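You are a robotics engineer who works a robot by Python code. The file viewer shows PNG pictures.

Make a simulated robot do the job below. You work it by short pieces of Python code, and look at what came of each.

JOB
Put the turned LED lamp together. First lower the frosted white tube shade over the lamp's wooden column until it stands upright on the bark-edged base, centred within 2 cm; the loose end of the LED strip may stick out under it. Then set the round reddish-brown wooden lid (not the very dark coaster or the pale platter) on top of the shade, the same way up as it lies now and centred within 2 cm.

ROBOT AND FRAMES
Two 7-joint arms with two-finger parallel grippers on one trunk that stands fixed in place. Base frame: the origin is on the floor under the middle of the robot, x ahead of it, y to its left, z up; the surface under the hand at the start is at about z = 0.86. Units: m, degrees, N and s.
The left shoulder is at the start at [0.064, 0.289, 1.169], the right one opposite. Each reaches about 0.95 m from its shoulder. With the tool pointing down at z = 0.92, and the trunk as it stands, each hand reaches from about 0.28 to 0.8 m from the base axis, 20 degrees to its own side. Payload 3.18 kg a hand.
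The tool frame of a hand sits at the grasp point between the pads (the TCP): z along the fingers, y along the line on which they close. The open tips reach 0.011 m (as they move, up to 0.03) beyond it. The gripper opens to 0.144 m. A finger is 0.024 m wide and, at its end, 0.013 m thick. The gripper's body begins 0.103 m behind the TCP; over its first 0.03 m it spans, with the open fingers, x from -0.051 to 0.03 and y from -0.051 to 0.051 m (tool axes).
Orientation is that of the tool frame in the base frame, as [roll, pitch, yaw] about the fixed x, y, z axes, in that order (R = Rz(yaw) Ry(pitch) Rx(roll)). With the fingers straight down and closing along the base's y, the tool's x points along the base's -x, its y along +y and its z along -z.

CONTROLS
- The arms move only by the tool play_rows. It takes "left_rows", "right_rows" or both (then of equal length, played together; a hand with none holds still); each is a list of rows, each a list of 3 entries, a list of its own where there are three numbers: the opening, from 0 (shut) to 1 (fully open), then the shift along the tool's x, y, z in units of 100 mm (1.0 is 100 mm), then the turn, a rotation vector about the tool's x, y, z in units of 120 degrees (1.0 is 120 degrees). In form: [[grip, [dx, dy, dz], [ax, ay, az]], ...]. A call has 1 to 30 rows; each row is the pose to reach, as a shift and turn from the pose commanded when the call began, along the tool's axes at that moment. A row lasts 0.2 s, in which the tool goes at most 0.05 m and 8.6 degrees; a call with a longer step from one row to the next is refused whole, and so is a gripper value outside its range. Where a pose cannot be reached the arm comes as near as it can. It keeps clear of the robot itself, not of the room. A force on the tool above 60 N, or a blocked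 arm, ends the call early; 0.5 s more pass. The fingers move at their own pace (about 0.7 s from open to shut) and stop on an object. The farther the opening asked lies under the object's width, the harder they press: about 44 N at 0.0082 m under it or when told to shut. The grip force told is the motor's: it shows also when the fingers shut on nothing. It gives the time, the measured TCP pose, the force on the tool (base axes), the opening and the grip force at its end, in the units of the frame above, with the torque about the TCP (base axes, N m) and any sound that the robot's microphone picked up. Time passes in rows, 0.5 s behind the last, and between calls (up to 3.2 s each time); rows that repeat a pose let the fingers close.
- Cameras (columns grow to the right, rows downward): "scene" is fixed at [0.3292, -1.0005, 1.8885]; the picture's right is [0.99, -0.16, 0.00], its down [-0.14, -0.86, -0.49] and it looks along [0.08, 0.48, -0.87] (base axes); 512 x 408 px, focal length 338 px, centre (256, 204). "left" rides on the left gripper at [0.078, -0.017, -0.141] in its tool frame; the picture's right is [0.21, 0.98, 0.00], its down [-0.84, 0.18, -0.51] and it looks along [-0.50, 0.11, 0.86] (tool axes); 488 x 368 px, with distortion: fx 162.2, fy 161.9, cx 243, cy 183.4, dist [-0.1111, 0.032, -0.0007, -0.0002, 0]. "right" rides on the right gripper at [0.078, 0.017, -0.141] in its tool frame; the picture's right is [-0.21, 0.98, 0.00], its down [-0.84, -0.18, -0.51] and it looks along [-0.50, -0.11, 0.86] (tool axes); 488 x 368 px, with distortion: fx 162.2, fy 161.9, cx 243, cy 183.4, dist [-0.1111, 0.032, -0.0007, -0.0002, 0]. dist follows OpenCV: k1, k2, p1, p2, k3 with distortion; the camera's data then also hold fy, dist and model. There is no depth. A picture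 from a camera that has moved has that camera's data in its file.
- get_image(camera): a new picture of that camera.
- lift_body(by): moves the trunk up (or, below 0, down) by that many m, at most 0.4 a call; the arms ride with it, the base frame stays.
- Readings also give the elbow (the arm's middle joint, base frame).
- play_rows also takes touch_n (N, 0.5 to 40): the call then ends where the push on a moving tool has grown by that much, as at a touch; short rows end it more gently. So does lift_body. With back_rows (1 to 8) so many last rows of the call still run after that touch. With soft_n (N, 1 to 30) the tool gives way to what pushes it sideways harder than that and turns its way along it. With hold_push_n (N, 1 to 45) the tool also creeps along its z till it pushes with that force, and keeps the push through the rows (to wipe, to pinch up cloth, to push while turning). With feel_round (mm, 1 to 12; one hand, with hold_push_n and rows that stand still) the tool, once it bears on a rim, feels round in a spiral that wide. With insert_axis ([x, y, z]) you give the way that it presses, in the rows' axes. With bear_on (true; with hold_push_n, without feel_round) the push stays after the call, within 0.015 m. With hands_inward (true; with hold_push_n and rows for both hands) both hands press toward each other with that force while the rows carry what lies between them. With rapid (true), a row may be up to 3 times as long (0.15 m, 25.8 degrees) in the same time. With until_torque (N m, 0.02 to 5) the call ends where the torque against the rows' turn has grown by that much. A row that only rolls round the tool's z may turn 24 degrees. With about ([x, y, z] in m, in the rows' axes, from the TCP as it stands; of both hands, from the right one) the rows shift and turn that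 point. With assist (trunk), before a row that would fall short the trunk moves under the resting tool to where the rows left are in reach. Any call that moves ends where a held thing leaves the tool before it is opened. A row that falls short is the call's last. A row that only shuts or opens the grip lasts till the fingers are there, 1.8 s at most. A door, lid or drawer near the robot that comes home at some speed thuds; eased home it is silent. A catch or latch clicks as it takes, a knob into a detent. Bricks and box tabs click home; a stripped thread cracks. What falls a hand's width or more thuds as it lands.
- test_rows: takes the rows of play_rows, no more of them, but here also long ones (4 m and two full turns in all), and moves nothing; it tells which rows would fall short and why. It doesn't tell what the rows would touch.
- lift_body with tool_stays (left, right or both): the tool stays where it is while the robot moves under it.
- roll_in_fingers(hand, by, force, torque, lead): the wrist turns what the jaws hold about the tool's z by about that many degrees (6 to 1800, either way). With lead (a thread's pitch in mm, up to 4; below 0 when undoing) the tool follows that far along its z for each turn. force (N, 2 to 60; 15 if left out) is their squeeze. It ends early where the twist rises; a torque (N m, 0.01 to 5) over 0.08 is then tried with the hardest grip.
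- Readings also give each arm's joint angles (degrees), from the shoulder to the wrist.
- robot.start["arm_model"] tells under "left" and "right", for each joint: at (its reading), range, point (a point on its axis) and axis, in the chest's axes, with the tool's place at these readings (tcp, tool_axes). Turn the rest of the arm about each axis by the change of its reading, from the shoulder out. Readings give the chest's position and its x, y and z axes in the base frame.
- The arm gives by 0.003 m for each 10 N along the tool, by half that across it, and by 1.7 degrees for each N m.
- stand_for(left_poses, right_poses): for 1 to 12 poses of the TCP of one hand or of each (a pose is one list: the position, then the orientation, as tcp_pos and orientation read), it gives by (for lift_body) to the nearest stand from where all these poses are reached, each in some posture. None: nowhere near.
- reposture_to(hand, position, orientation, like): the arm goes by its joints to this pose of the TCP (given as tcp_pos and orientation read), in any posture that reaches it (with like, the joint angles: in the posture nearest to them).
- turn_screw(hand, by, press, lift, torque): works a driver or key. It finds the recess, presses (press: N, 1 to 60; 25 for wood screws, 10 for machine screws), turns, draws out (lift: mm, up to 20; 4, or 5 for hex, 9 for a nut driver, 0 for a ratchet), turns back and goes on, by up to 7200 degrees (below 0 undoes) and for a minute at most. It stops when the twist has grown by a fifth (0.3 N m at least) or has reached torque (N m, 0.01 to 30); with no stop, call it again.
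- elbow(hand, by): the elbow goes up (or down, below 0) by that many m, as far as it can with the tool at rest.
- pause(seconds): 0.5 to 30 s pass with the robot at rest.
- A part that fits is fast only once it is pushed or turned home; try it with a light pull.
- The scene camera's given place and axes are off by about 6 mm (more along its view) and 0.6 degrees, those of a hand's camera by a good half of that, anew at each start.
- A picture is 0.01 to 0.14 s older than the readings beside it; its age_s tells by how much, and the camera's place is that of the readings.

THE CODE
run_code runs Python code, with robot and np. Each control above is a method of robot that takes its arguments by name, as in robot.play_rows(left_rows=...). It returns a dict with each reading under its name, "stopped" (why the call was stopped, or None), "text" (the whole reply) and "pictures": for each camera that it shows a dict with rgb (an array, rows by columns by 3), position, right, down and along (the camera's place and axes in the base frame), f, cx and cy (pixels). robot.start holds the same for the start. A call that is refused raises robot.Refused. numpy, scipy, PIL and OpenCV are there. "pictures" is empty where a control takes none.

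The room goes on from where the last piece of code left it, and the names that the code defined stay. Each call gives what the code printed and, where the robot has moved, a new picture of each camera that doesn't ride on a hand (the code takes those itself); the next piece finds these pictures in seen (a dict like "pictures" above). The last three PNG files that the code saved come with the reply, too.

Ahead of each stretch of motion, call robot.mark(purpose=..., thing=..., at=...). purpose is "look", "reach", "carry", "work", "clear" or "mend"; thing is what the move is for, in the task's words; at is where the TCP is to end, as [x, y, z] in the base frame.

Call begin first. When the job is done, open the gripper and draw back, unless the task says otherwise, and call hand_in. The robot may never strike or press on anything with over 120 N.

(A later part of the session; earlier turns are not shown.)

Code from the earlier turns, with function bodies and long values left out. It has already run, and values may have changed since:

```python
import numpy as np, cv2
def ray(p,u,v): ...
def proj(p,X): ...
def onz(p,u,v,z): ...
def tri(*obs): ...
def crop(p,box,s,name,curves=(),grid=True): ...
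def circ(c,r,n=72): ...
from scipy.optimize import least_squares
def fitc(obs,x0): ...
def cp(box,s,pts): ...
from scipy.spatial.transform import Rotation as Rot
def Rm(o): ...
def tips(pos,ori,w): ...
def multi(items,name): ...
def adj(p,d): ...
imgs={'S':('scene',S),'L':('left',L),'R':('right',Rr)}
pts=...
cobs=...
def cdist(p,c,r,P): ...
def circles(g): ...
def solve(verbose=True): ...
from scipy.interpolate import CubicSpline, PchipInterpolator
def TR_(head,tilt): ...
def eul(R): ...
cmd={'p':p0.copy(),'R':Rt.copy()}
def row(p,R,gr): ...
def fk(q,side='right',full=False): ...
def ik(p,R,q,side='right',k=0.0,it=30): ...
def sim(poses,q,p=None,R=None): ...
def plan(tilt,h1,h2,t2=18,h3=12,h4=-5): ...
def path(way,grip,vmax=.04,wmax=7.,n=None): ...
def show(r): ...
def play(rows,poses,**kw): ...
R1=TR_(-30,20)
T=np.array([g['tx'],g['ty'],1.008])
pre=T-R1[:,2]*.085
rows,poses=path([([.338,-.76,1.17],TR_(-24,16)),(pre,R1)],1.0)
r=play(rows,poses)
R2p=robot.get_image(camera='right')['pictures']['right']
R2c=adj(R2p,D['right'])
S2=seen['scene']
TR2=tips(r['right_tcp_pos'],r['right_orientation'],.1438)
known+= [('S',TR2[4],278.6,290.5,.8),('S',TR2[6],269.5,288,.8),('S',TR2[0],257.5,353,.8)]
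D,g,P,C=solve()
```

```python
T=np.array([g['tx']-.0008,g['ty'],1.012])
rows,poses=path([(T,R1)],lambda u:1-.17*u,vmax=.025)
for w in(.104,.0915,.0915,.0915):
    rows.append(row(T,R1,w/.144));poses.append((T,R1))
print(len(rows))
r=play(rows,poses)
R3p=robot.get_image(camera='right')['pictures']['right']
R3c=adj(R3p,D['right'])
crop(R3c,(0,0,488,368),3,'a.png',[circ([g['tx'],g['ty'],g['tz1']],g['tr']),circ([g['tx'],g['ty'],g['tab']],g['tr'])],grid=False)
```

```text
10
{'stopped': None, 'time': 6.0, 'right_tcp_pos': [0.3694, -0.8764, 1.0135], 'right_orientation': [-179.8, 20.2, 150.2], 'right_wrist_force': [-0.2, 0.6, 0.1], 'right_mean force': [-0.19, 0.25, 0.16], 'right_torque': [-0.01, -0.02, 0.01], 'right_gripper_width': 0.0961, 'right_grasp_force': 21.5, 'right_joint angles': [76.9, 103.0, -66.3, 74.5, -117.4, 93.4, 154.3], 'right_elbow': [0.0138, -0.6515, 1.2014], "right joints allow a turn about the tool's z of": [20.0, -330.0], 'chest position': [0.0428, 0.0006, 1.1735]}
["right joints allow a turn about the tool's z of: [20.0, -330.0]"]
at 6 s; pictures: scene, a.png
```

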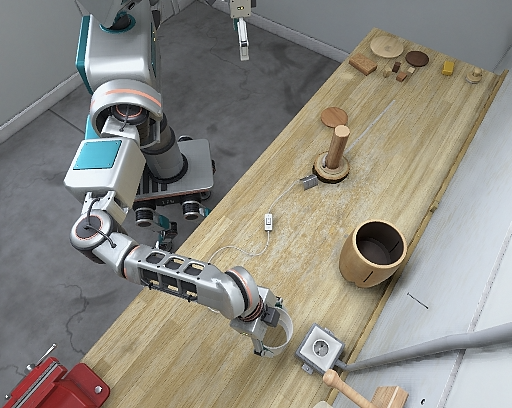

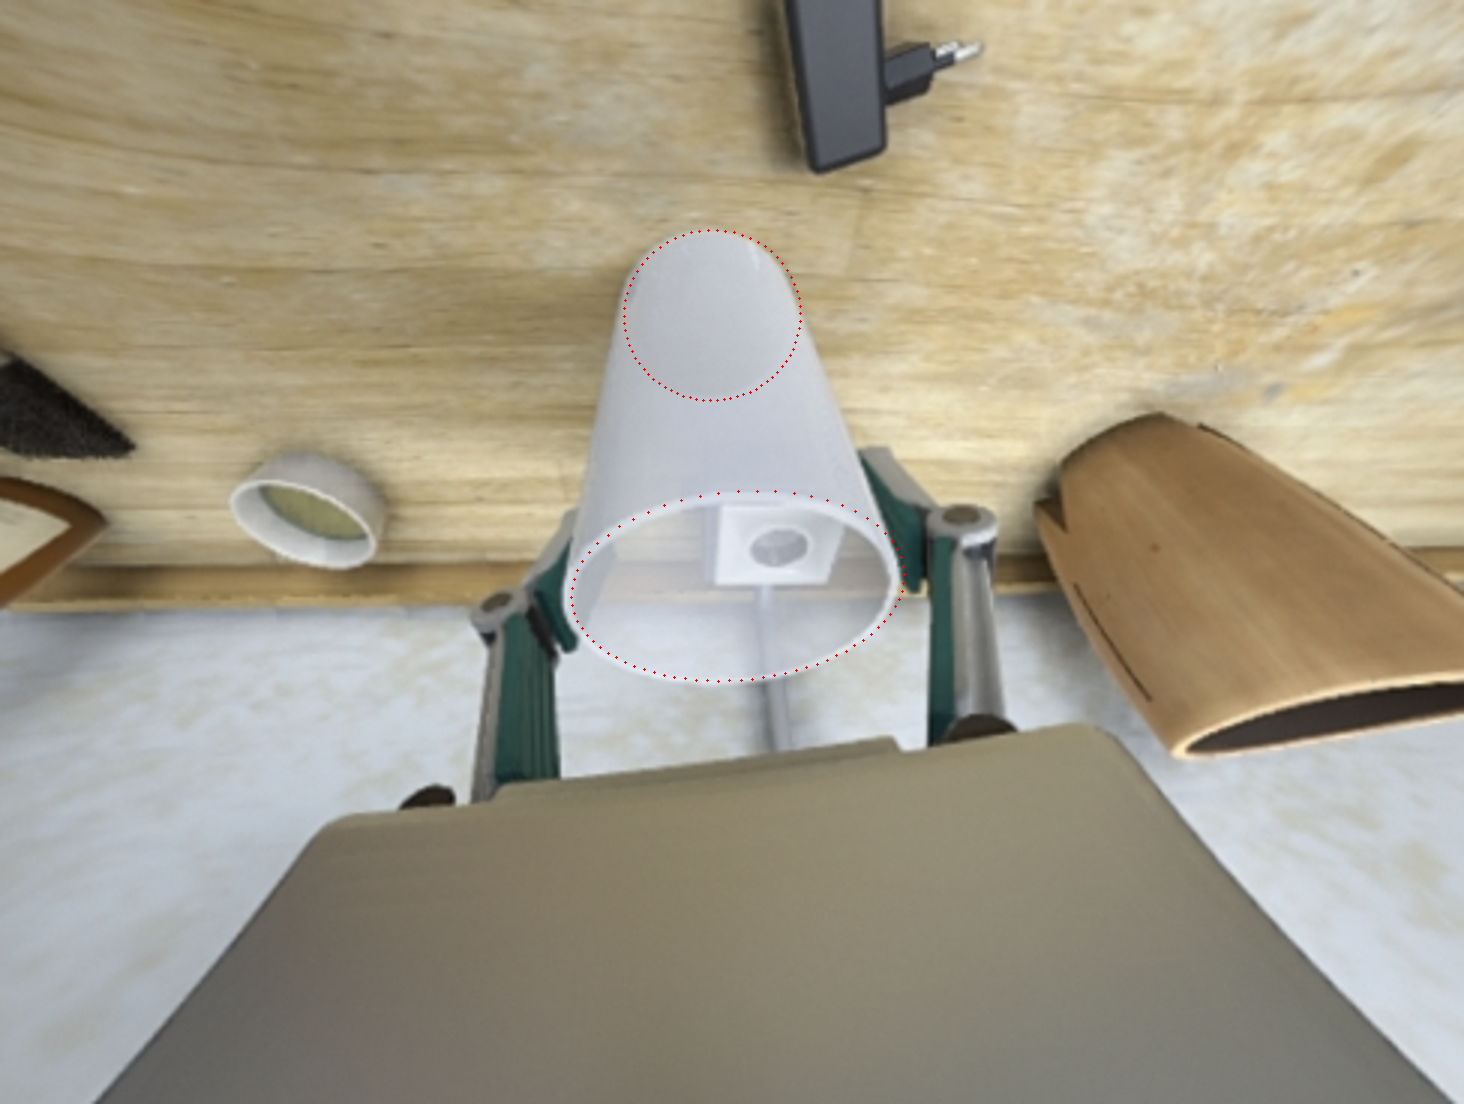

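```python
gT=.0915/.144
pg=np.array(r['right_tcp_pos']);Rg=Rm(r['right_orientation'])
R2=TR_(15,20);Cx=np.array([g['cx'],g['cy']])
way=[([.372,-.868,1.08],TR_(-29,20)),([.42,-.77,1.19],TR_(-20,20)),([.55,-.56,1.258],TR_(-2,20)),([Cx[0],Cx[1],1.258],R2)]
rows,poses=path(way,gT,vmax=.04)
print(len(rows),robot.test_rows(right_rows=rows)['text'])
robot.mark(purpose='carry',thing='frosted white tube shade',at=[float(Cx[0]),float(Cx[1]),1.04])
r=play(rows,poses)
R4p=robot.get_image(camera='right')['pictures']['right']
R4c=adj(R4p,D['right'])
def held(r,pts_):
    p=np.array(r['right_tcp_pos']);R=Rm(r['right_orientation']);return (np.array(pts_)-pg)@Rg@R.T+p
tb=circ([g['tx'],g['ty']-.001,g['tab']],g['tr']);tt=circ([g['tx'],g['ty']-.001,g['tz1']],g['tr'])
cs=circles(g)
cur=[held(r,tb),held(r,tt)]+[circ(*cs[k]) for k in('ctop','btop','lid')]
crop(R4c,(0,0,488,368),3,'a.png',cur,grid=False)
crop(adj(seen['scene'] if 'scene' not in r['pictures'] else r['pictures']['scene'],D['scene']),(280,40,420,200),7,'b.png',cur)
print(held(r,tb).mean(0),held(r,tt).mean(0))
```

```text
21 every row is in reach
{'stopped': None, 'time': 12.7, 'right_tcp_pos': [0.6861, -0.3424, 1.2564], 'right_orientation': [-180.0, 19.9, -165.1], 'right_wrist_force': [-0.8, 0.3, -1.8], 'right_torque': [-0.03, 0.01, 0.02], 'right_gripper_width': 0.0961, 'right_grasp_force': 22.0, 'right_joint angles': [121.5, 36.2, -83.2, 61.5, -130.0, 126.7, 147.8], 'right_elbow': [0.339, -0.4774, 1.3193], "right joints allow a turn about the tool's z of": [40.0, -320.0], 'chest position': [0.0436, 0.0001, 1.1691]}
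["right joints allow a turn about the tool's z of: [40.0, -320.0]"]
[ 0.68456175 -0.3417652   1.10157946] [ 0.685647   -0.34209954  1.28538711]
at 13 s; pictures: scene, a.png, b.png
```

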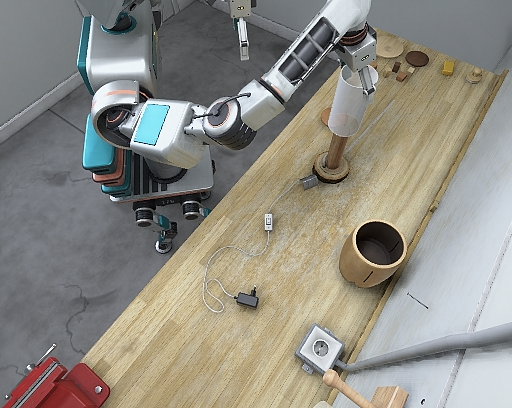

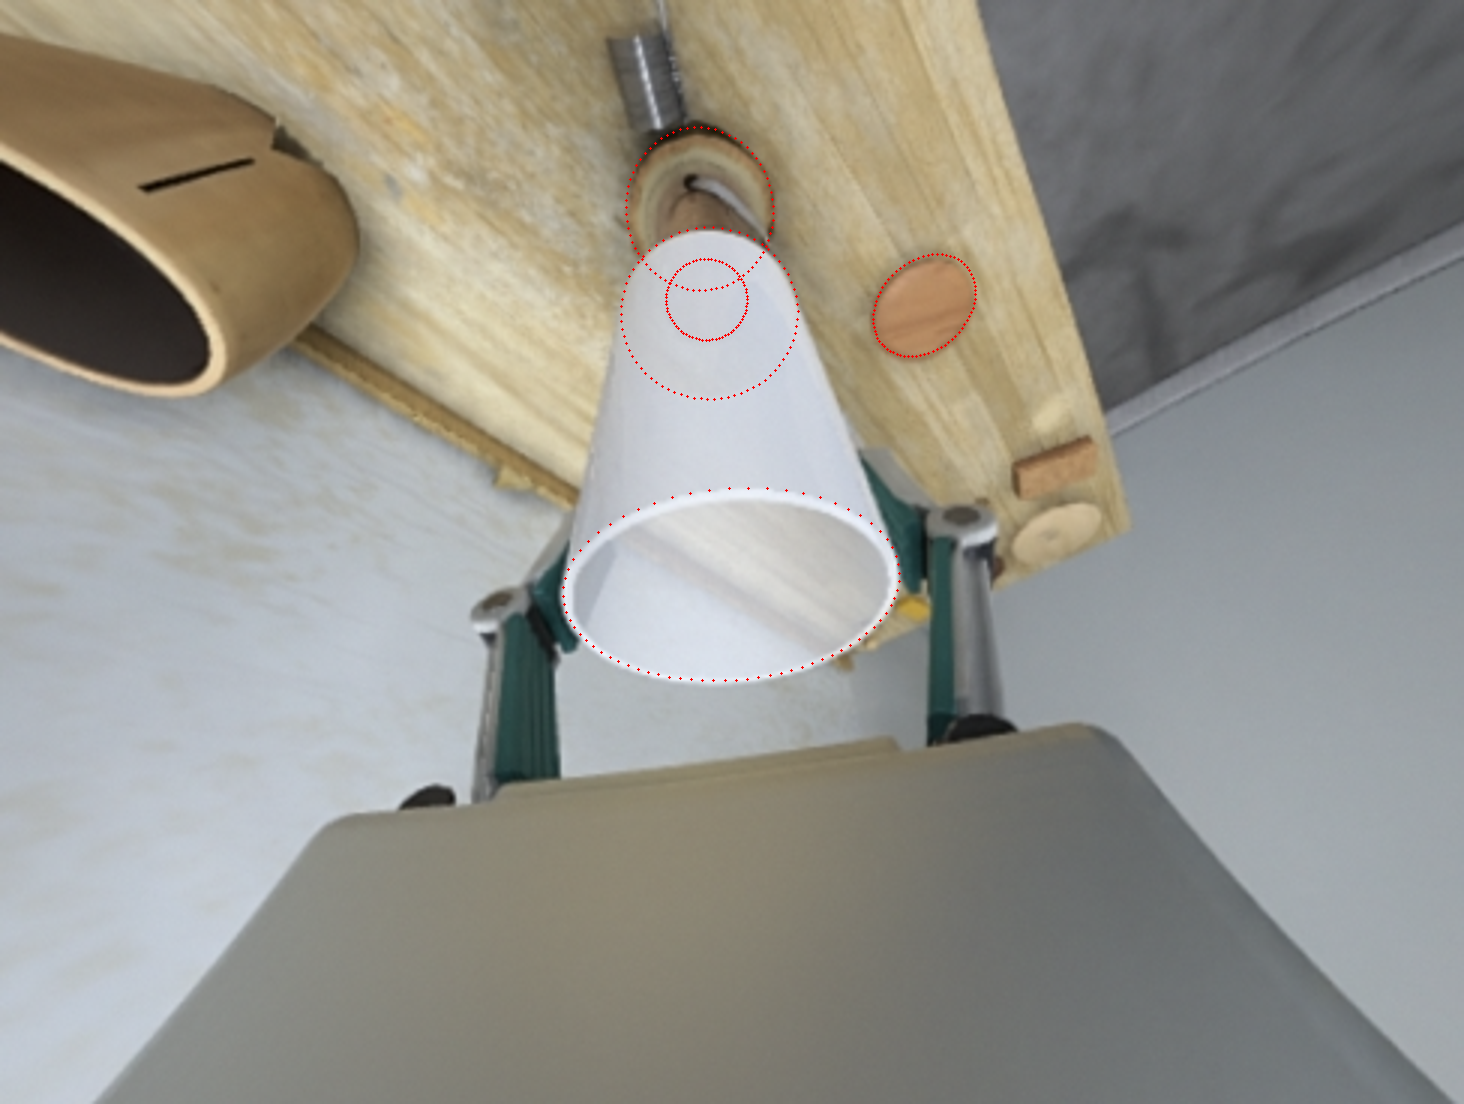

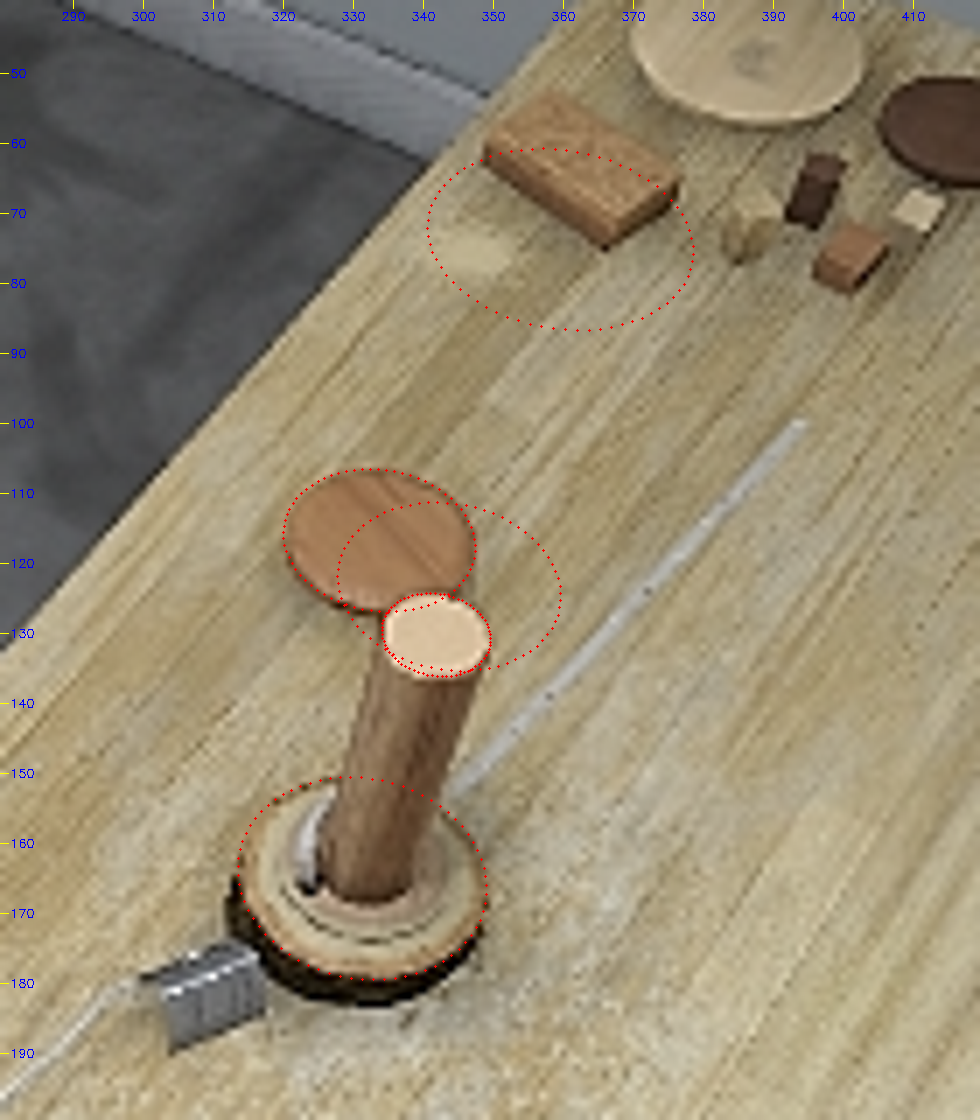

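```python
crop(R4c,(195,5,275,100),12,'a.png')
crop(R4c,(280,75,340,130),14,'b.png')
S4=seen['scene']
crop(adj(S4,D['scene']),(290,40,400,200),7,'c.png',cur[:2])
```

```text
at 13 s; pictures: a.png, b.png, c.png
```

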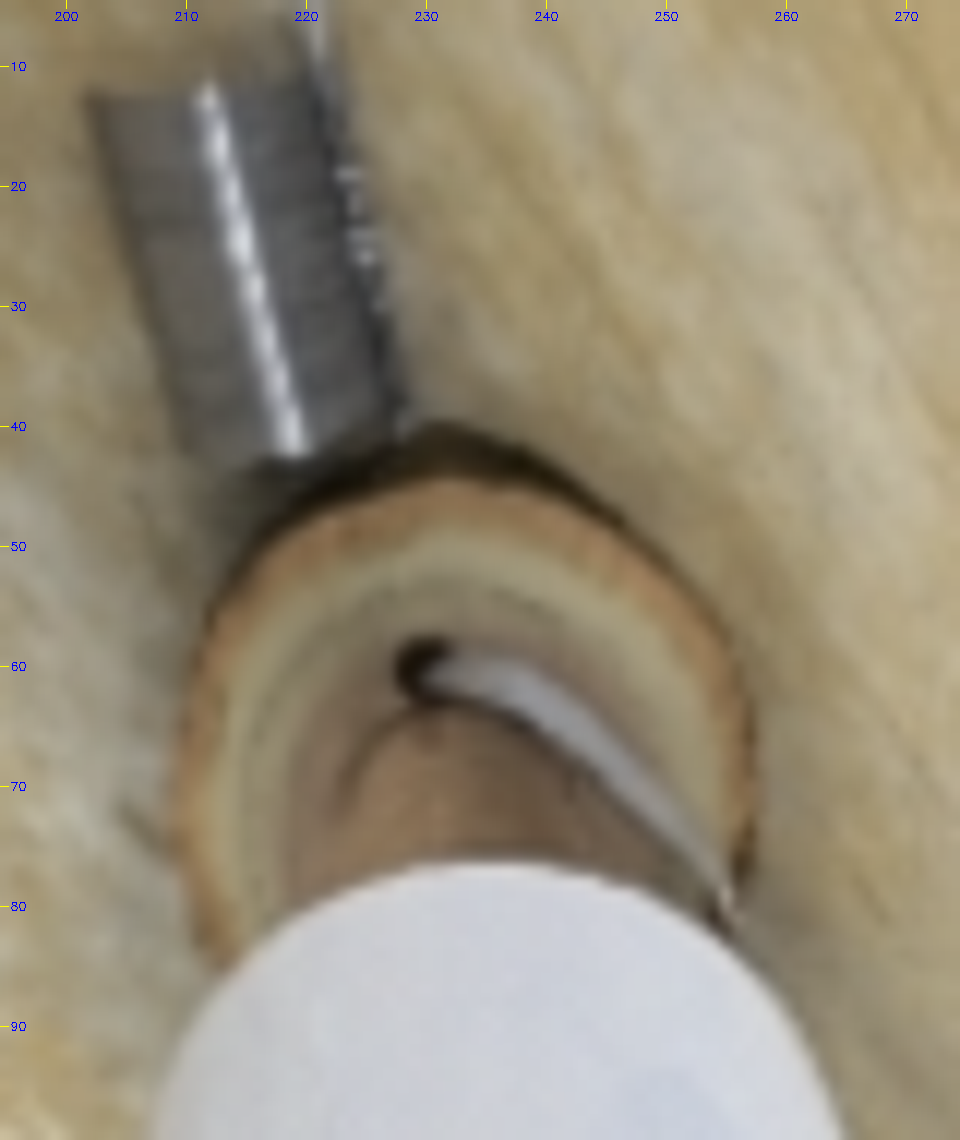

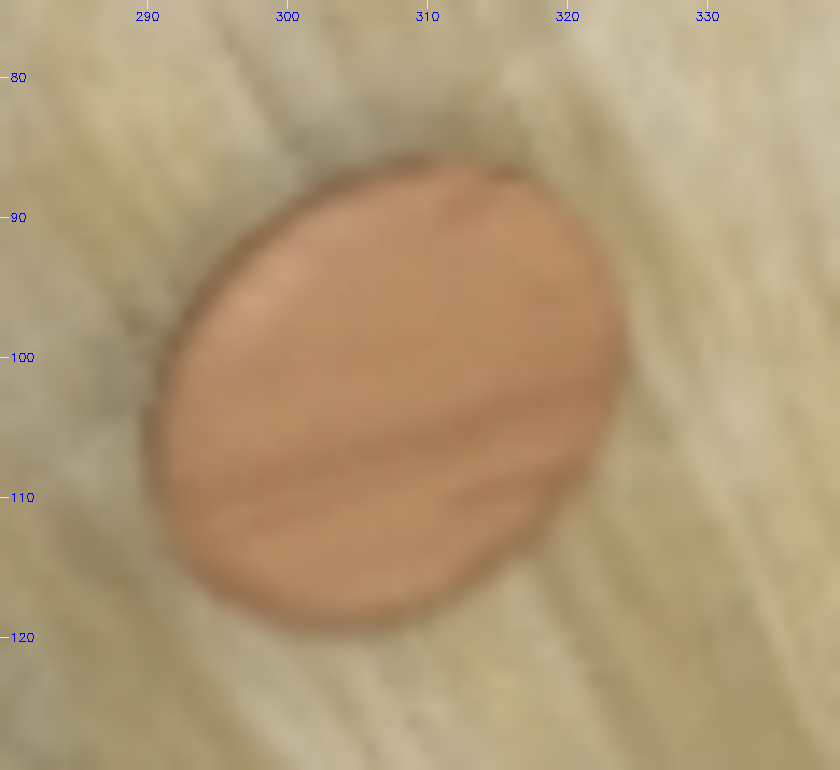

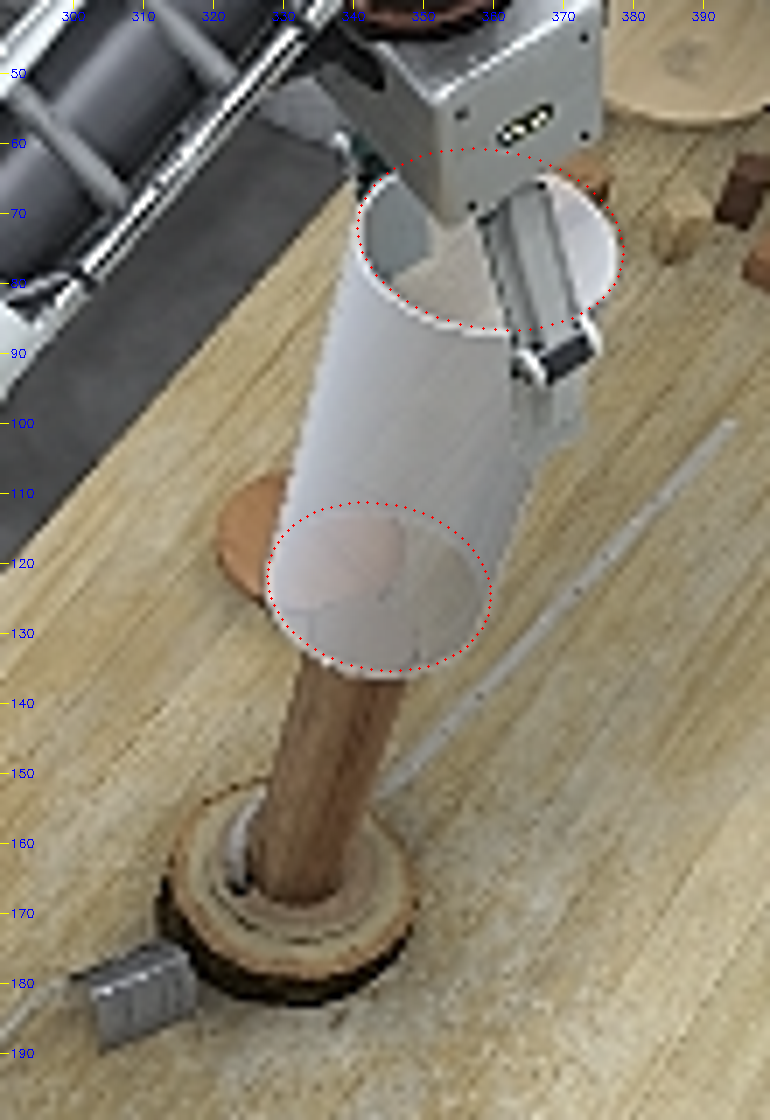

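```python
imgs['R4']=('right',R4p)
pts['hole'].append(('R4',229.8,60.3))
cobs['lid'].append(('R4',cp((280,75),14,[(158,430),(200,290),(300,200),(440,162),(560,205),(626,330),(590,470),(480,585),(340,635),(210,585)])))
cobs['cbot'].append(('R4',cp((195,5),12,[(340,800),(380,735),(440,708),(510,722)])))
cobs['btop'].append(('R4',cp((195,5),12,[(172,790),(205,630),(290,530),(440,475),(600,520),(710,630),(755,760),(200,935)])))
G0=dict(g);G0['cz0']=.895
def circles(g): return {'ttop':([g['tx'],g['ty'],g['tz1']],g['tr']),'tbot':([g['tx'],g['ty'],g['tab']],g['tr']),'ctop':([g['cx'],g['cy'],g['cz1']],g['cr']),'cbot':([g['cx'],g['cy'],g['cz0']],g['cr']),'btop':([g['bx'],g['by'],g['bz']],g['br']),'lid':([g['lx'],g['ly'],g['lz']],g['lr'])}
gold=dict(g)
D,g,P,C=solve()
```

```text
ps [-1.9  0.9  0.3 -0.7 -0.8  0.7]
pl [ 0.7 -0.9 -0.3 -0.6  0.3 -0.1]
pr [ 0.3  0.6  0.6  0.1 -0.4  0.6]
sw1 [ 0.2  0.3  0.5  0.6  0.1 -0.7]
sw2 [ 0.3  0.4  0.9  0.5  0.  -0.6]
sock [-0.3  0.1  0.1  0.7  0.  -0.2]
hole [ 0.4 -0.3  0.  -0.4 -0.2 -0.1]
corner [-0.4 -0.1 -0.1  0.5]
plat [-0.1 -0.4 -0.3 -0. ]
blk1 [-0.3 -0.  -0.5  0.9  0.6 -0.3]
blk2 [ 0.  -0.1 -0.  -0.4 -0.1  0.2]
plug [-0.6 -0.1  0.1 -0.1  0.1  0.2]
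plugc [-0.3  0.2  0.1  1.6 -0.1 -0.3]
known [ 0.4 -0.5  0.8  0.1 -0.4  0.5 -0.1  0.4  0.2 -0.8  0.2 -0.5 -0.6  0.1
 -0.   0.3  0.1  0.3 -0.2  0.  -0.2  0.2 -0.2  0.3 -0.3 -0.7]
ttopS [-0.8 -0.3  0.1 -0.5 -0.7  0.3 -1.4 -0.2]
ttopR [ 0.2  1.1 -0.1  0.6  2.8  2.1  0.9 -0.6  1.1]
ttopR2 [-0.4 -0.2 -1.1  0.2 -0.3 -0.3  0.6 -0.2 -0.3  0.6  1.  -0.5]
tbotS [ 0.4  1.6 -0.7]
tbotR [-0.1 -1.1 -0.8  0.4 -0.1]
tbotR2 [ 0.7  0.9  0.2  0.4 -0.4]
ctopS [-0.4  0.4 -0.8  0.2 -0.2  0.3 -0.6  0.5]
ctopL [-0.1  1.1  1.5 -0.2  0.6  0.7]
ctopR [-1.3  0.1  0.2]
cbotS [0.3 0.1 0.3]
cbotR [ 0.2 -0.1 -0.6]
cbotR4 [ 0.3 -0.3 -0.5 -0.2]
btopS [-0.4  0.1  0.4  0.2  0.1 -0.4 -0.7 -0.1]
btopR [ 0.2  0.7 -0.1  0.1 -0.2 -0.2 -0.1]
btopL [0.7 0.1 0.8 0.7]
btopR4 [-0.4  0.4  0.1 -0.4 -0.8 -0.1  0.3  0. ]
lidS [-0.4 -0.6  0.4 -0.  -0.3 -0.7  0.2  0.7]
lidL [-0.2  0.4  0.2  0.6  0.1 -0.6  0.1  0.9]
lidR4 [-0.8  0.9  0.6 -0.4 -1.3  0.   0.5  0.5  0.6 -0.7]
tab [-0.4 -0.1  0.2 -0. ]
scene [-11.5   5.7   2.8] [-0.43 -0.47  0.43]
left [ 2.1 -2.6 -1.1] [-0.21  0.11 -0.04]
right [0.8 1.7 2.6] [ 0.04 -0.14  0.21]
tx 0.3691 +- 0.0009
ty -0.8746 +- 0.0008
tz1 1.0425 +- 0.0011
tab 0.8577 +- 0.0021
tr 0.0479 +- 0.0003
cx 0.6879 +- 0.0013
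cy -0.3433 +- 0.001
cz1 1.0698 +- 0.0014
cr 0.0243 +- 0.0005
bz 0.8817 +- 0.0021
bx 0.6901 +- 0.0016
by -0.3408 +- 0.0009
br 0.0637 +- 0.0006
lx 0.7672 +- 0.0019
ly -0.1066 +- 0.0014
lz 0.8697 +- 0.0026
lr 0.0543 +- 0.0006
cz0 0.8971 +- 0.0028
sw1 [ 0.43   -0.4986  0.8713]
sw2 [ 0.4225 -0.5417  0.8711]
sock [ 0.4921 -0.9307  0.9102]
hole [ 0.6583 -0.3503  0.8938]
corner [1.1206 0.4364 0.8576]
plat [1.1203 0.2598 0.8682]
blk1 [0.9244 0.2059 0.858 ]
blk2 [0.9767 0.1136 0.8577]
plug [ 0.28   -0.7498  0.8761]
plugc [ 0.349  -0.7681  0.8927]
at 13 s; pictures: none, as the robot has not moved
```

```python
ring=[('S',cp((290,95),10,[(305,715),(340,760),(390,788),(440,795),(490,785),(530,765)])),('R',cp((255,160),10,[(312,445),(330,410),(370,380),(420,367),(490,362)])),('R4',cp((195,5),12,[(255,720),(290,650),(370,590),(440,585),(520,605)]))]
f=lambda x:np.concatenate([cdist(C[i],x[:3],x[3],Pp) for i,Pp in ring])
o=least_squares(f,[.688,-.343,.89,.04],x_scale=.01);print(o.x,np.round(o.fun,1))
f2=lambda x:f([g['cx'],g['cy'],x[0],x[1]])
o2=least_squares(f2,[.89,.04],x_scale=.01);print(o2.x,np.round(o2.fun,1))
# averaged still pictures for less grain
def avg(cam,n=6):
    ps=[robot.get_image(camera=cam)['pictures'][cam] for _ in range(n)]
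    q=dict(ps[0]);q['rgb']=np.mean([p['rgb'] for p in ps],0).round().astype(np.uint8);return q
Sa=adj(avg('scene'),D['scene'])
crop(Sa,(305,140,357,190),20,'a.png')
crop(Sa,(305,140,357,190),20,'b.png',[circ([g['cx'],g['cy'],.894],.048),circ([g['bx'],g['by'],g['tab']],g['br'])])
# strip over the base edge
print('strip at edge',tri((C['R'],313.5,204),(C['R4'],255.5,80)))
```

```text
[ 0.6888039  -0.3447914   0.89703331  0.04587358] [-0.2 -0.2 -0.  -0.  -0.1  0.3 -0.2  0.3  0.2 -0.3  0.3 -0.5  0.2  0.6
 -0.  -0.4]
[0.89648632 0.04565429] [-0.4 -0.2  0.1  0.2  0.3  0.8  0.   0.3  0.1 -0.6 -0.1 -0.   0.5  0.5
 -0.4 -0.9]
strip at edge (array([ 0.70338295, -0.28120634,  0.88560444]), [array([ 0.06, -0.03]), array([-0.09,  0.03])])
at 13 s; pictures: a.png, b.png
```

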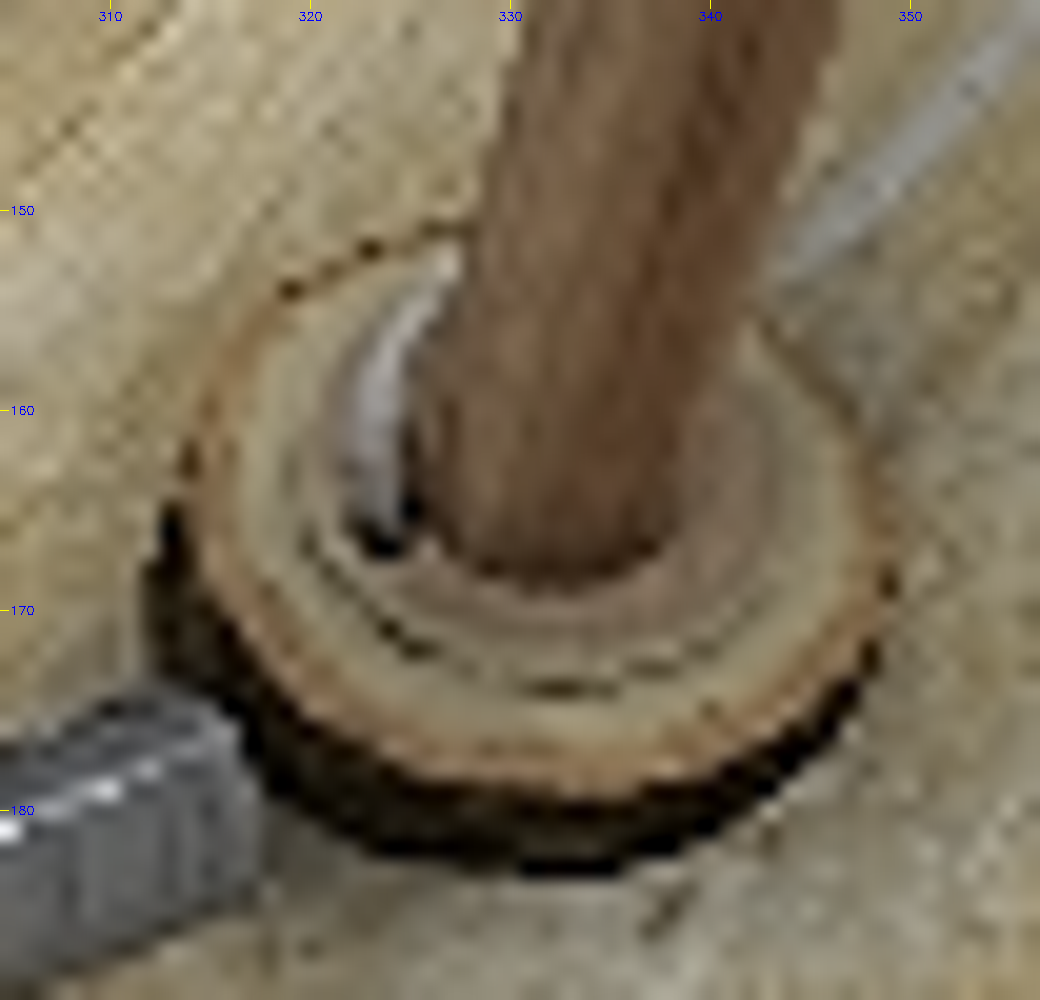

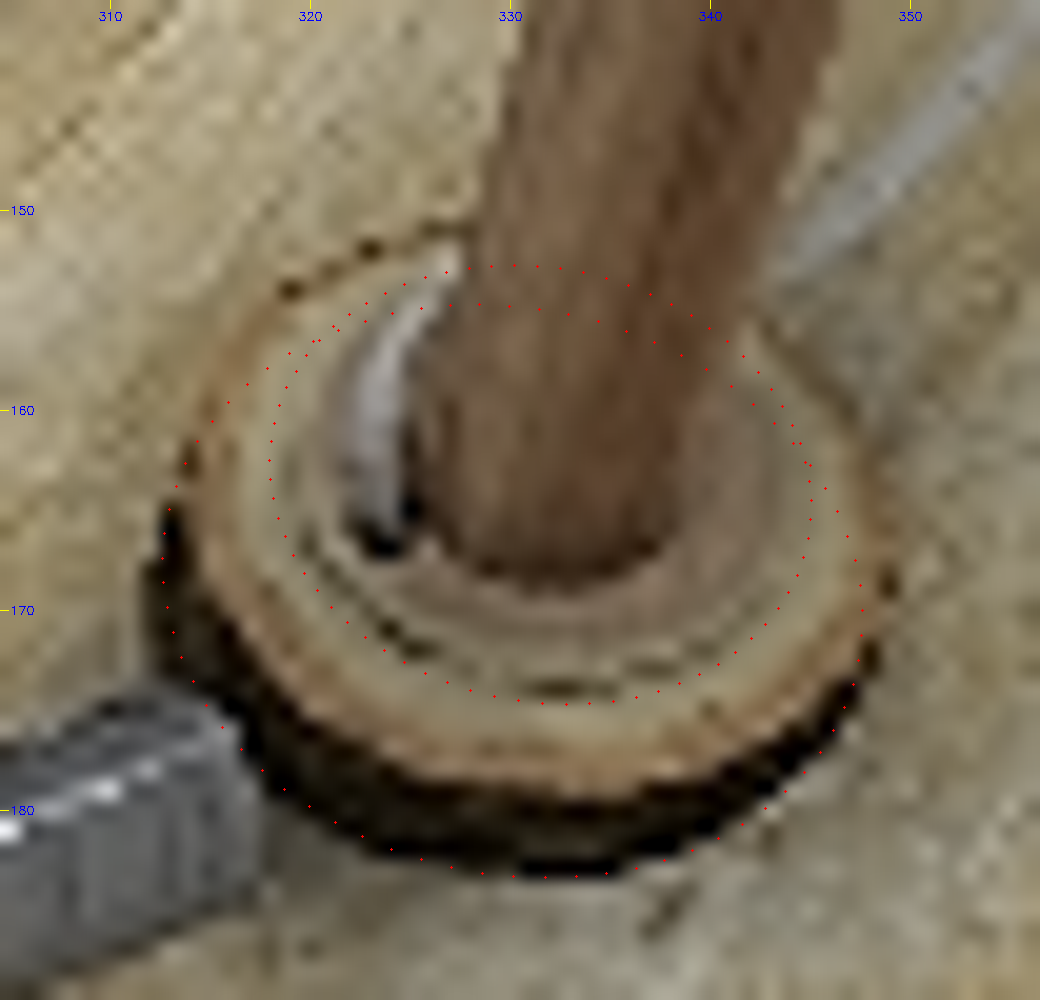

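```python
R2=TR_(15,20.2)
Cx=np.array([.6882,-.3440])
rows,poses=path([([Cx[0],Cx[1],1.225],R2),([Cx[0],Cx[1],1.066],R2)],gT,vmax=.025)
print(len(rows),robot.test_rows(right_rows=rows)['text'])
r=play(rows,poses)
R5p=avg('right',4);R5c=adj(R5p,D['right'])
S5=adj(avg('scene',4),D['scene'])
tb=circ([g['tx'],g['ty']-.001,g['tab']],g['tr']);tt=circ([g['tx'],g['ty']-.001,g['tz1']],g['tr'])
print(held(r,tb).mean(0),held(r,tt).mean(0))
cur=[held(r,tb),circ([.6885,-.3445,.8965],.0457)]
crop(R5c,(170,35,310,175),7,'a.png')
crop(S5,(295,90,385,195),9,'b.png')
crop(R5c,(170,35,310,175),7,'c.png',cur)
```

```text
10 every row is in reach
{'stopped': None, 'time': 15.2, 'right_tcp_pos': [0.6874, -0.3429, 1.0665], 'right_orientation': [-179.9, 19.9, -165.1], 'right_wrist_force': [-1.0, -0.3, -2.2], 'right_torque': [-0.02, -0.03, -0.02], 'right_gripper_width': 0.0961, 'right_grasp_force': 21.0, 'right_joint angles': [98.6, 47.0, -75.8, 83.9, -131.2, 108.7, 166.5], 'right_elbow': [0.332, -0.5312, 1.1994], "right joints allow a turn about the tool's z of": [20.0, -340.0], 'chest position': [0.0435, -0.0002, 1.1692]}
["right joints allow a turn about the tool's z of: [20.0, -340.0]"]
[ 0.68582541 -0.34251498  0.91072146] [ 0.68683821 -0.34255867  1.09548327]
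at 15 s; pictures: scene, a.png, b.png, c.png
```

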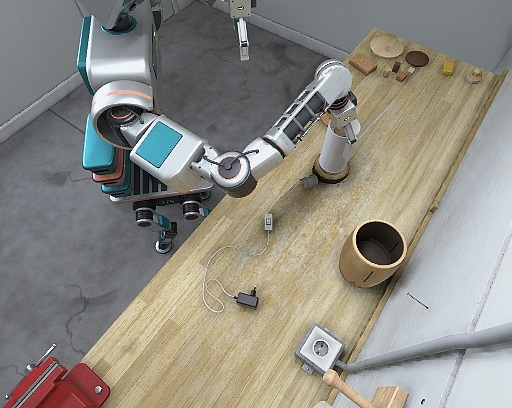

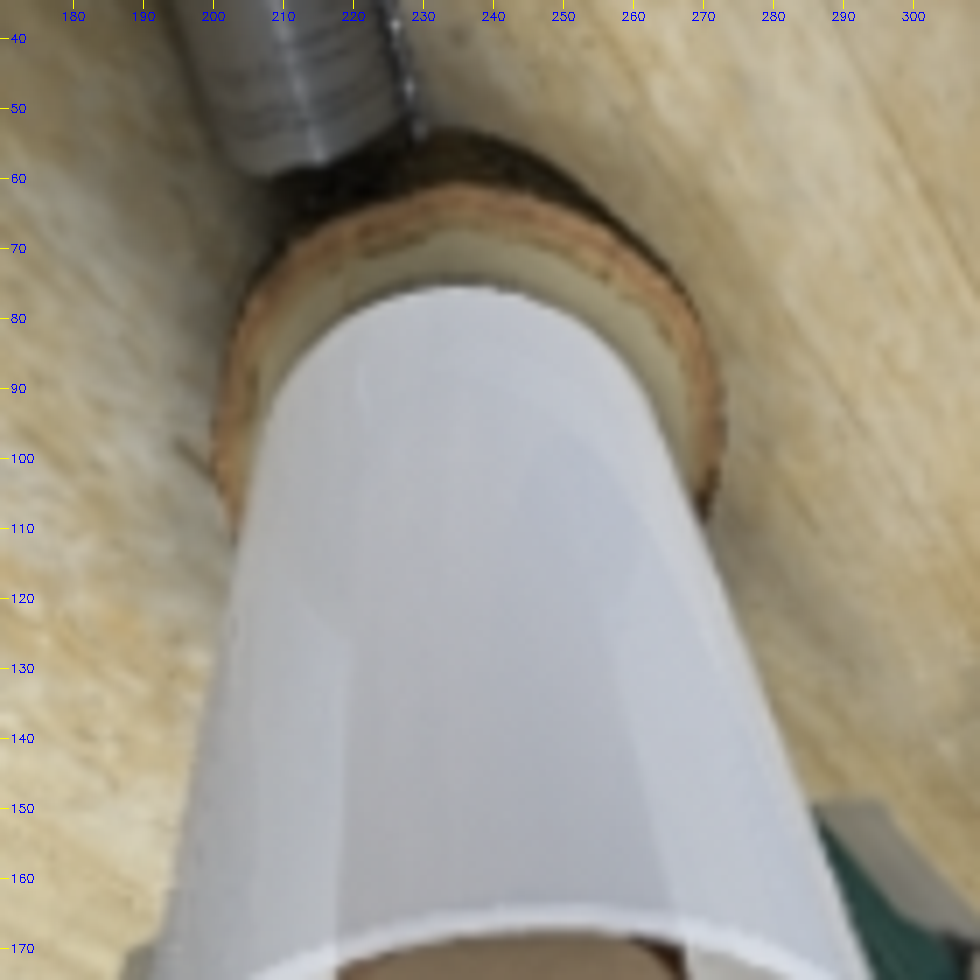

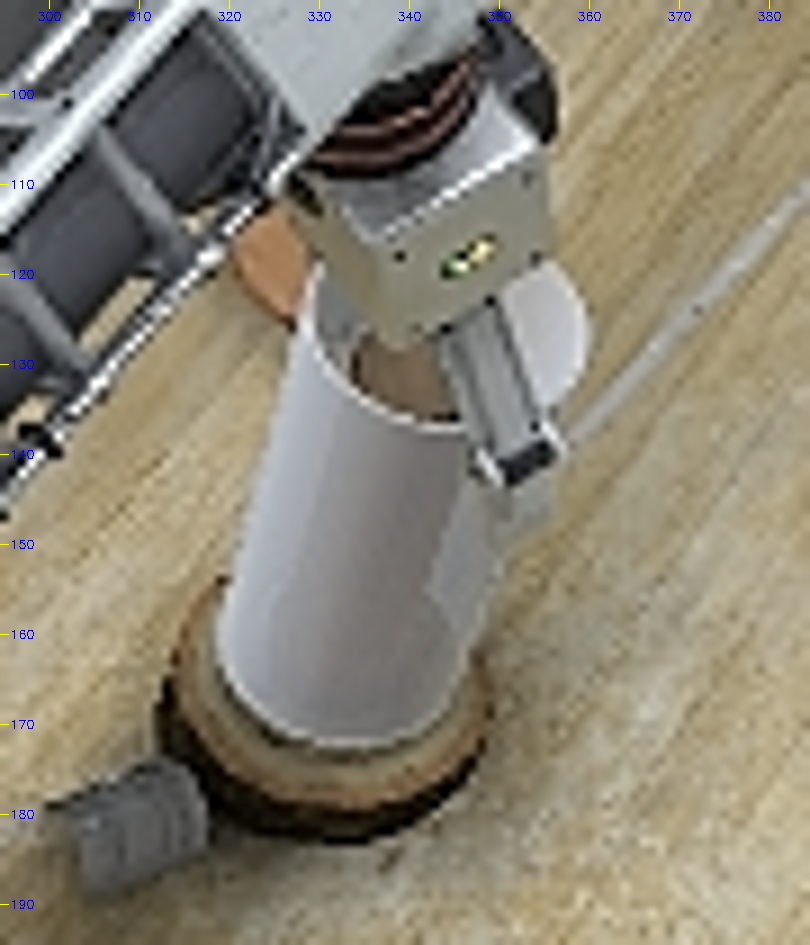

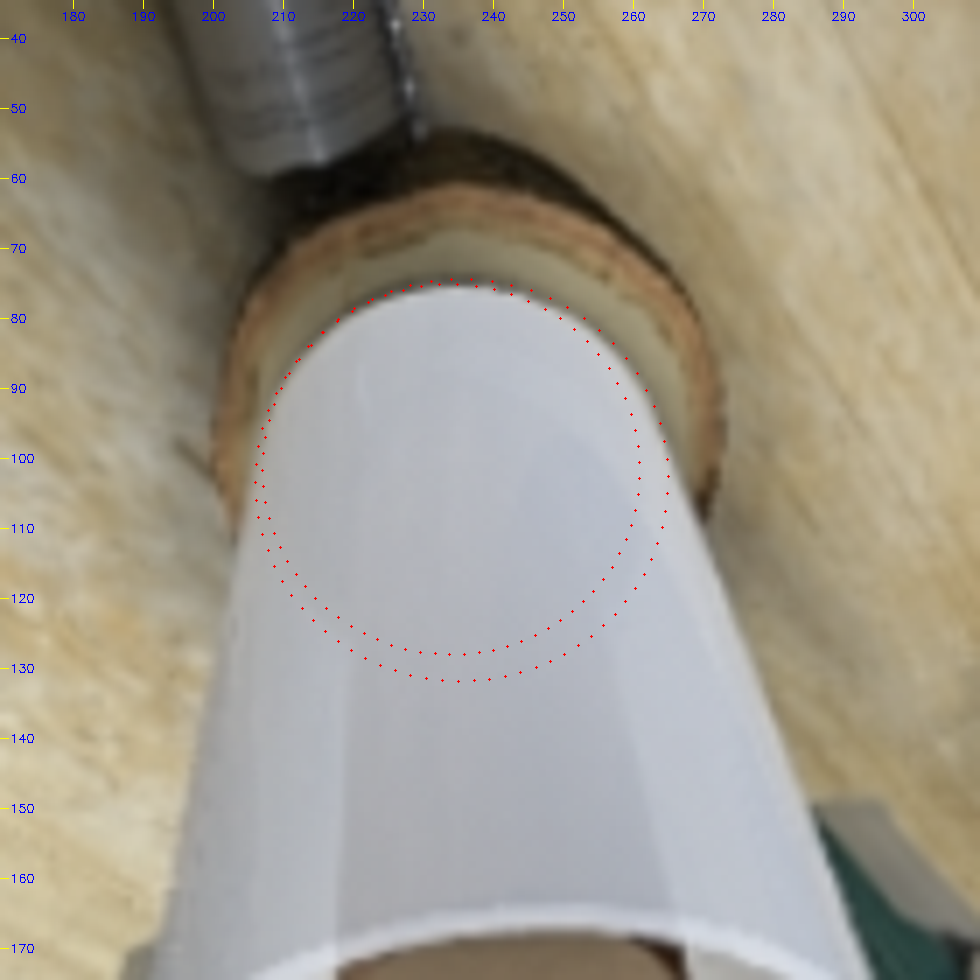

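```python
zs=np.arange(1.063,1.034,-.003)
poses=[(np.array([Cx[0]+.0008,Cx[1],z]),R2) for z in zs]
rows=[row(p,R,gT) for p,R in poses]
r=play(rows,poses,touch_n=3.)
R6p=avg('right',4);R6c=adj(R6p,D['right'])
S6=adj(avg('scene',4),D['scene'])
print(held(r,tb).mean(0),held(r,tt).mean(0))
cur=[held(r,tb),held(r,tt)]
crop(R6c,(160,35,330,245),5,'a.png',cur)
crop(S6,(295,90,385,195),9,'b.png')
L6=adj(avg('left',4),D['left'])
crop(L6,(30,130,190,260),6,'c.png')
```

```text
{'stopped': "stopped in row 8 (right hand): the force on the tool changed by as much as was asked; the commanded pose now lies on the row's line, as far along as the tool got", 'time': 17.2, 'right_tcp_pos': [0.688, -0.3445, 1.0514], 'right_orientation': [179.8, 19.9, -165.2], 'right_wrist_force': [0.0, -0.7, -1.4], 'right_torque': [0.04, 0.04, -0.01], 'right_gripper_width': 0.0961, 'right_grasp_force': 21.6, 'right_joint angles': [96.6, 47.6, -75.2, 84.7, -131.1, 107.1, 167.4], 'right_elbow': [0.3346, -0.5367, 1.1905], "right joints allow a turn about the tool's z of": [20.0, -350.0], 'chest position': [0.0435, -0.0001, 1.169]}
["right joints allow a turn about the tool's z of: [20.0, -350.0]", "stopped in row 8 (right hand): the force on the tool changed by as much as was asked; the commanded pose now lies on the row's line, as far along as the tool got"]
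[ 0.68622883 -0.34337372  0.89562717] [ 0.68747477 -0.34429662  1.08038525]
at 18 s; pictures: scene, a.png, b.png, c.png
```

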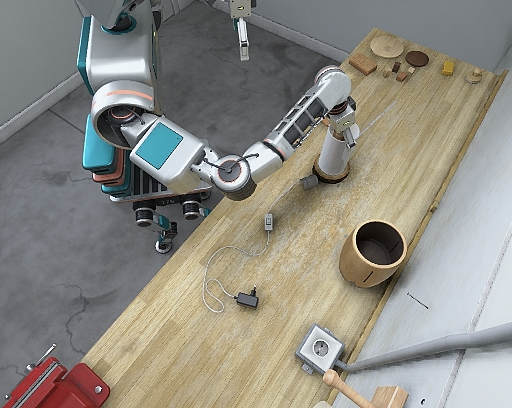

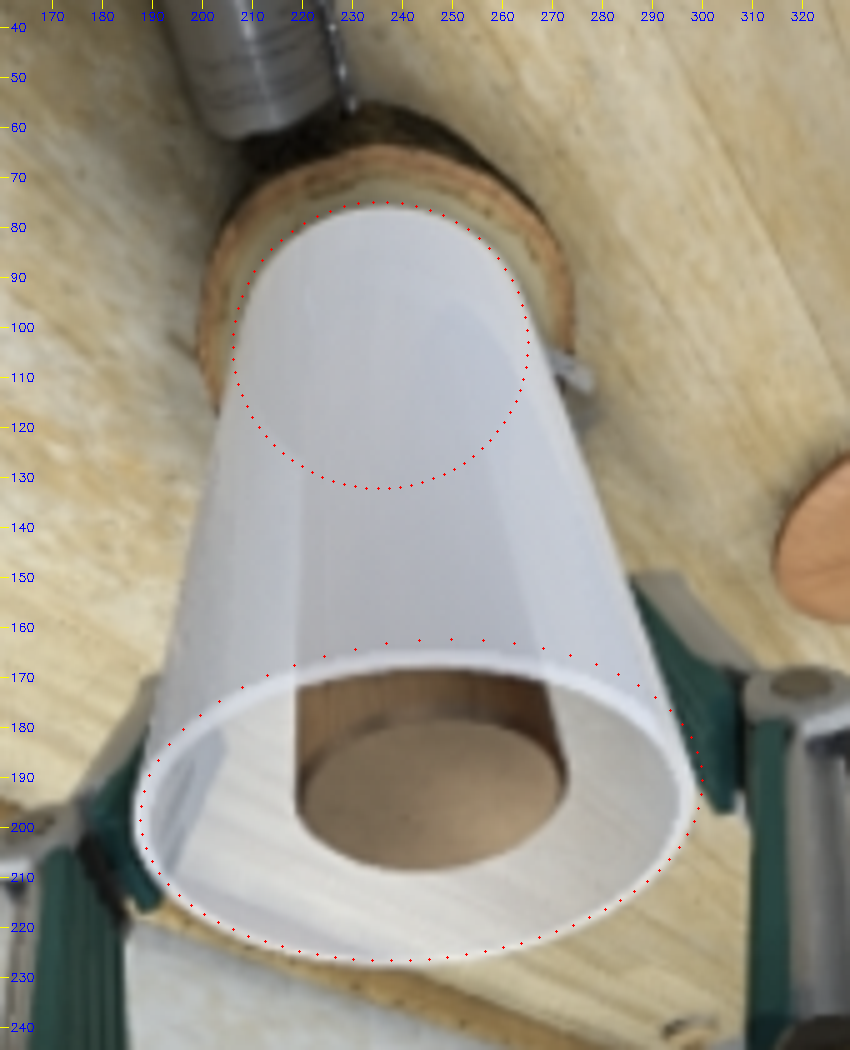

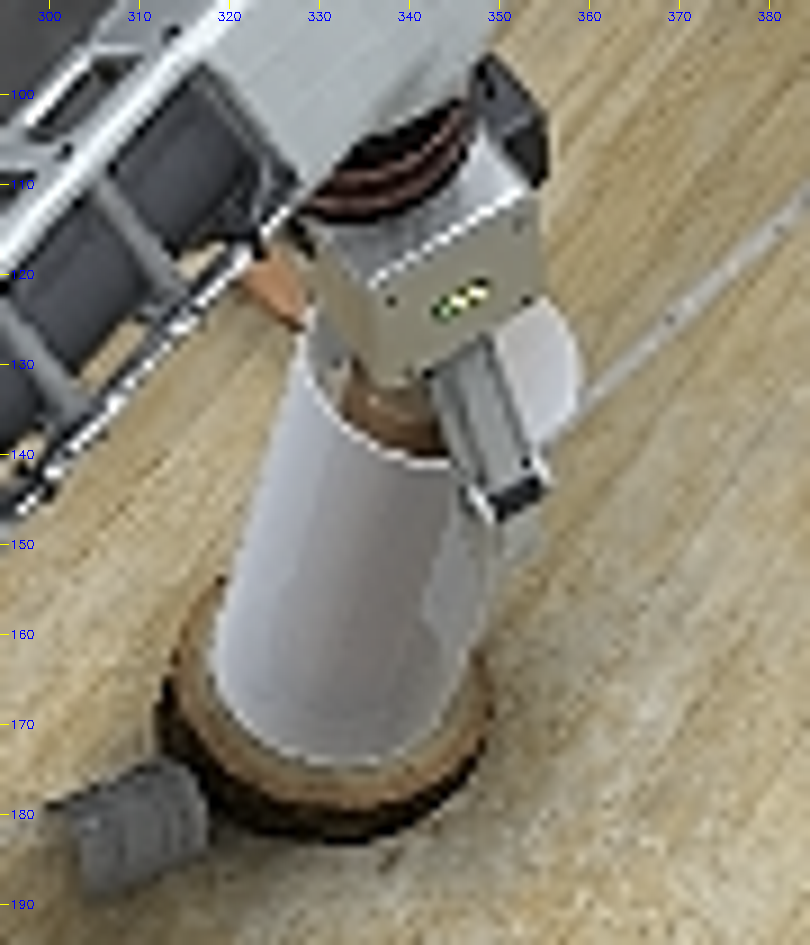

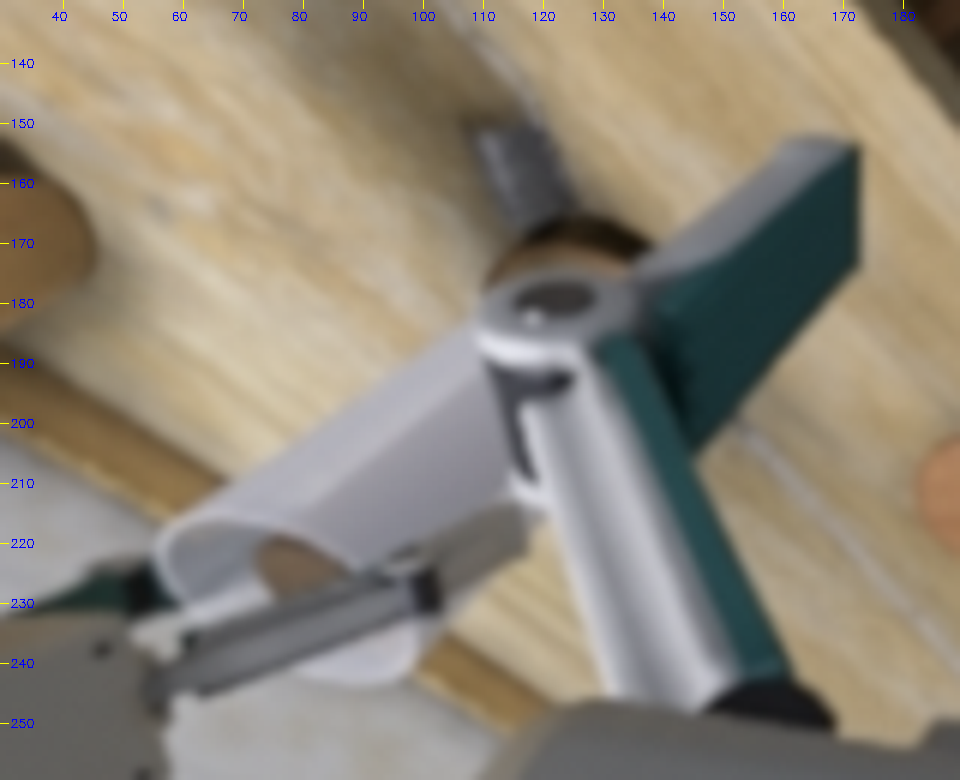

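```python
cmd['R']=R2.copy()
poses=[(cmd['p']+[0,0,-dz],R2) for dz in np.arange(.0015,.0095,.0015)]
rows=[row(p,R,gT) for p,R in poses]
r=play(rows,poses,touch_n=5.)
R7c=adj(avg('right',4),D['right'])
S7=adj(avg('scene',4),D['scene'])
print(held(r,tb).mean(0),held(r,tt).mean(0))
cur=[held(r,tb),held(r,tt)]
crop(R7c,(160,35,330,245),5,'a.png',cur)
crop(S7,(295,90,385,195),9,'b.png')
```

```text
{'stopped': "stopped in row 4 (right hand): the force on the tool changed by as much as was asked; the commanded pose now lies on the row's line, as far along as the tool got", 'time': 18.9, 'right_tcp_pos': [0.6875, -0.3425, 1.0503], 'right_orientation': [-179.9, 20.4, -165.0], 'right_wrist_force': [0.6, -0.2, 0.4], 'right_torque': [0.05, -0.01, 0.02], 'right_gripper_width': 0.0961, 'right_grasp_force': 21.7, 'right_joint angles': [96.4, 47.7, -75.1, 85.1, -131.4, 106.7, 167.9], 'right_elbow': [0.3323, -0.5375, 1.1882], "right joints allow a turn about the tool's z of": [20.0, -350.0], 'chest position': [0.0434, -0.0001, 1.1691]}
["right joints allow a turn about the tool's z of: [20.0, -350.0]", "stopped in row 4 (right hand): the force on the tool changed by as much as was asked; the commanded pose now lies on the row's line, as far along as the tool got"]
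[ 0.68723788 -0.34176588  0.89451498] [ 0.68669333 -0.34222511  1.0792782 ]
at 19 s; pictures: scene, a.png, b.png
```

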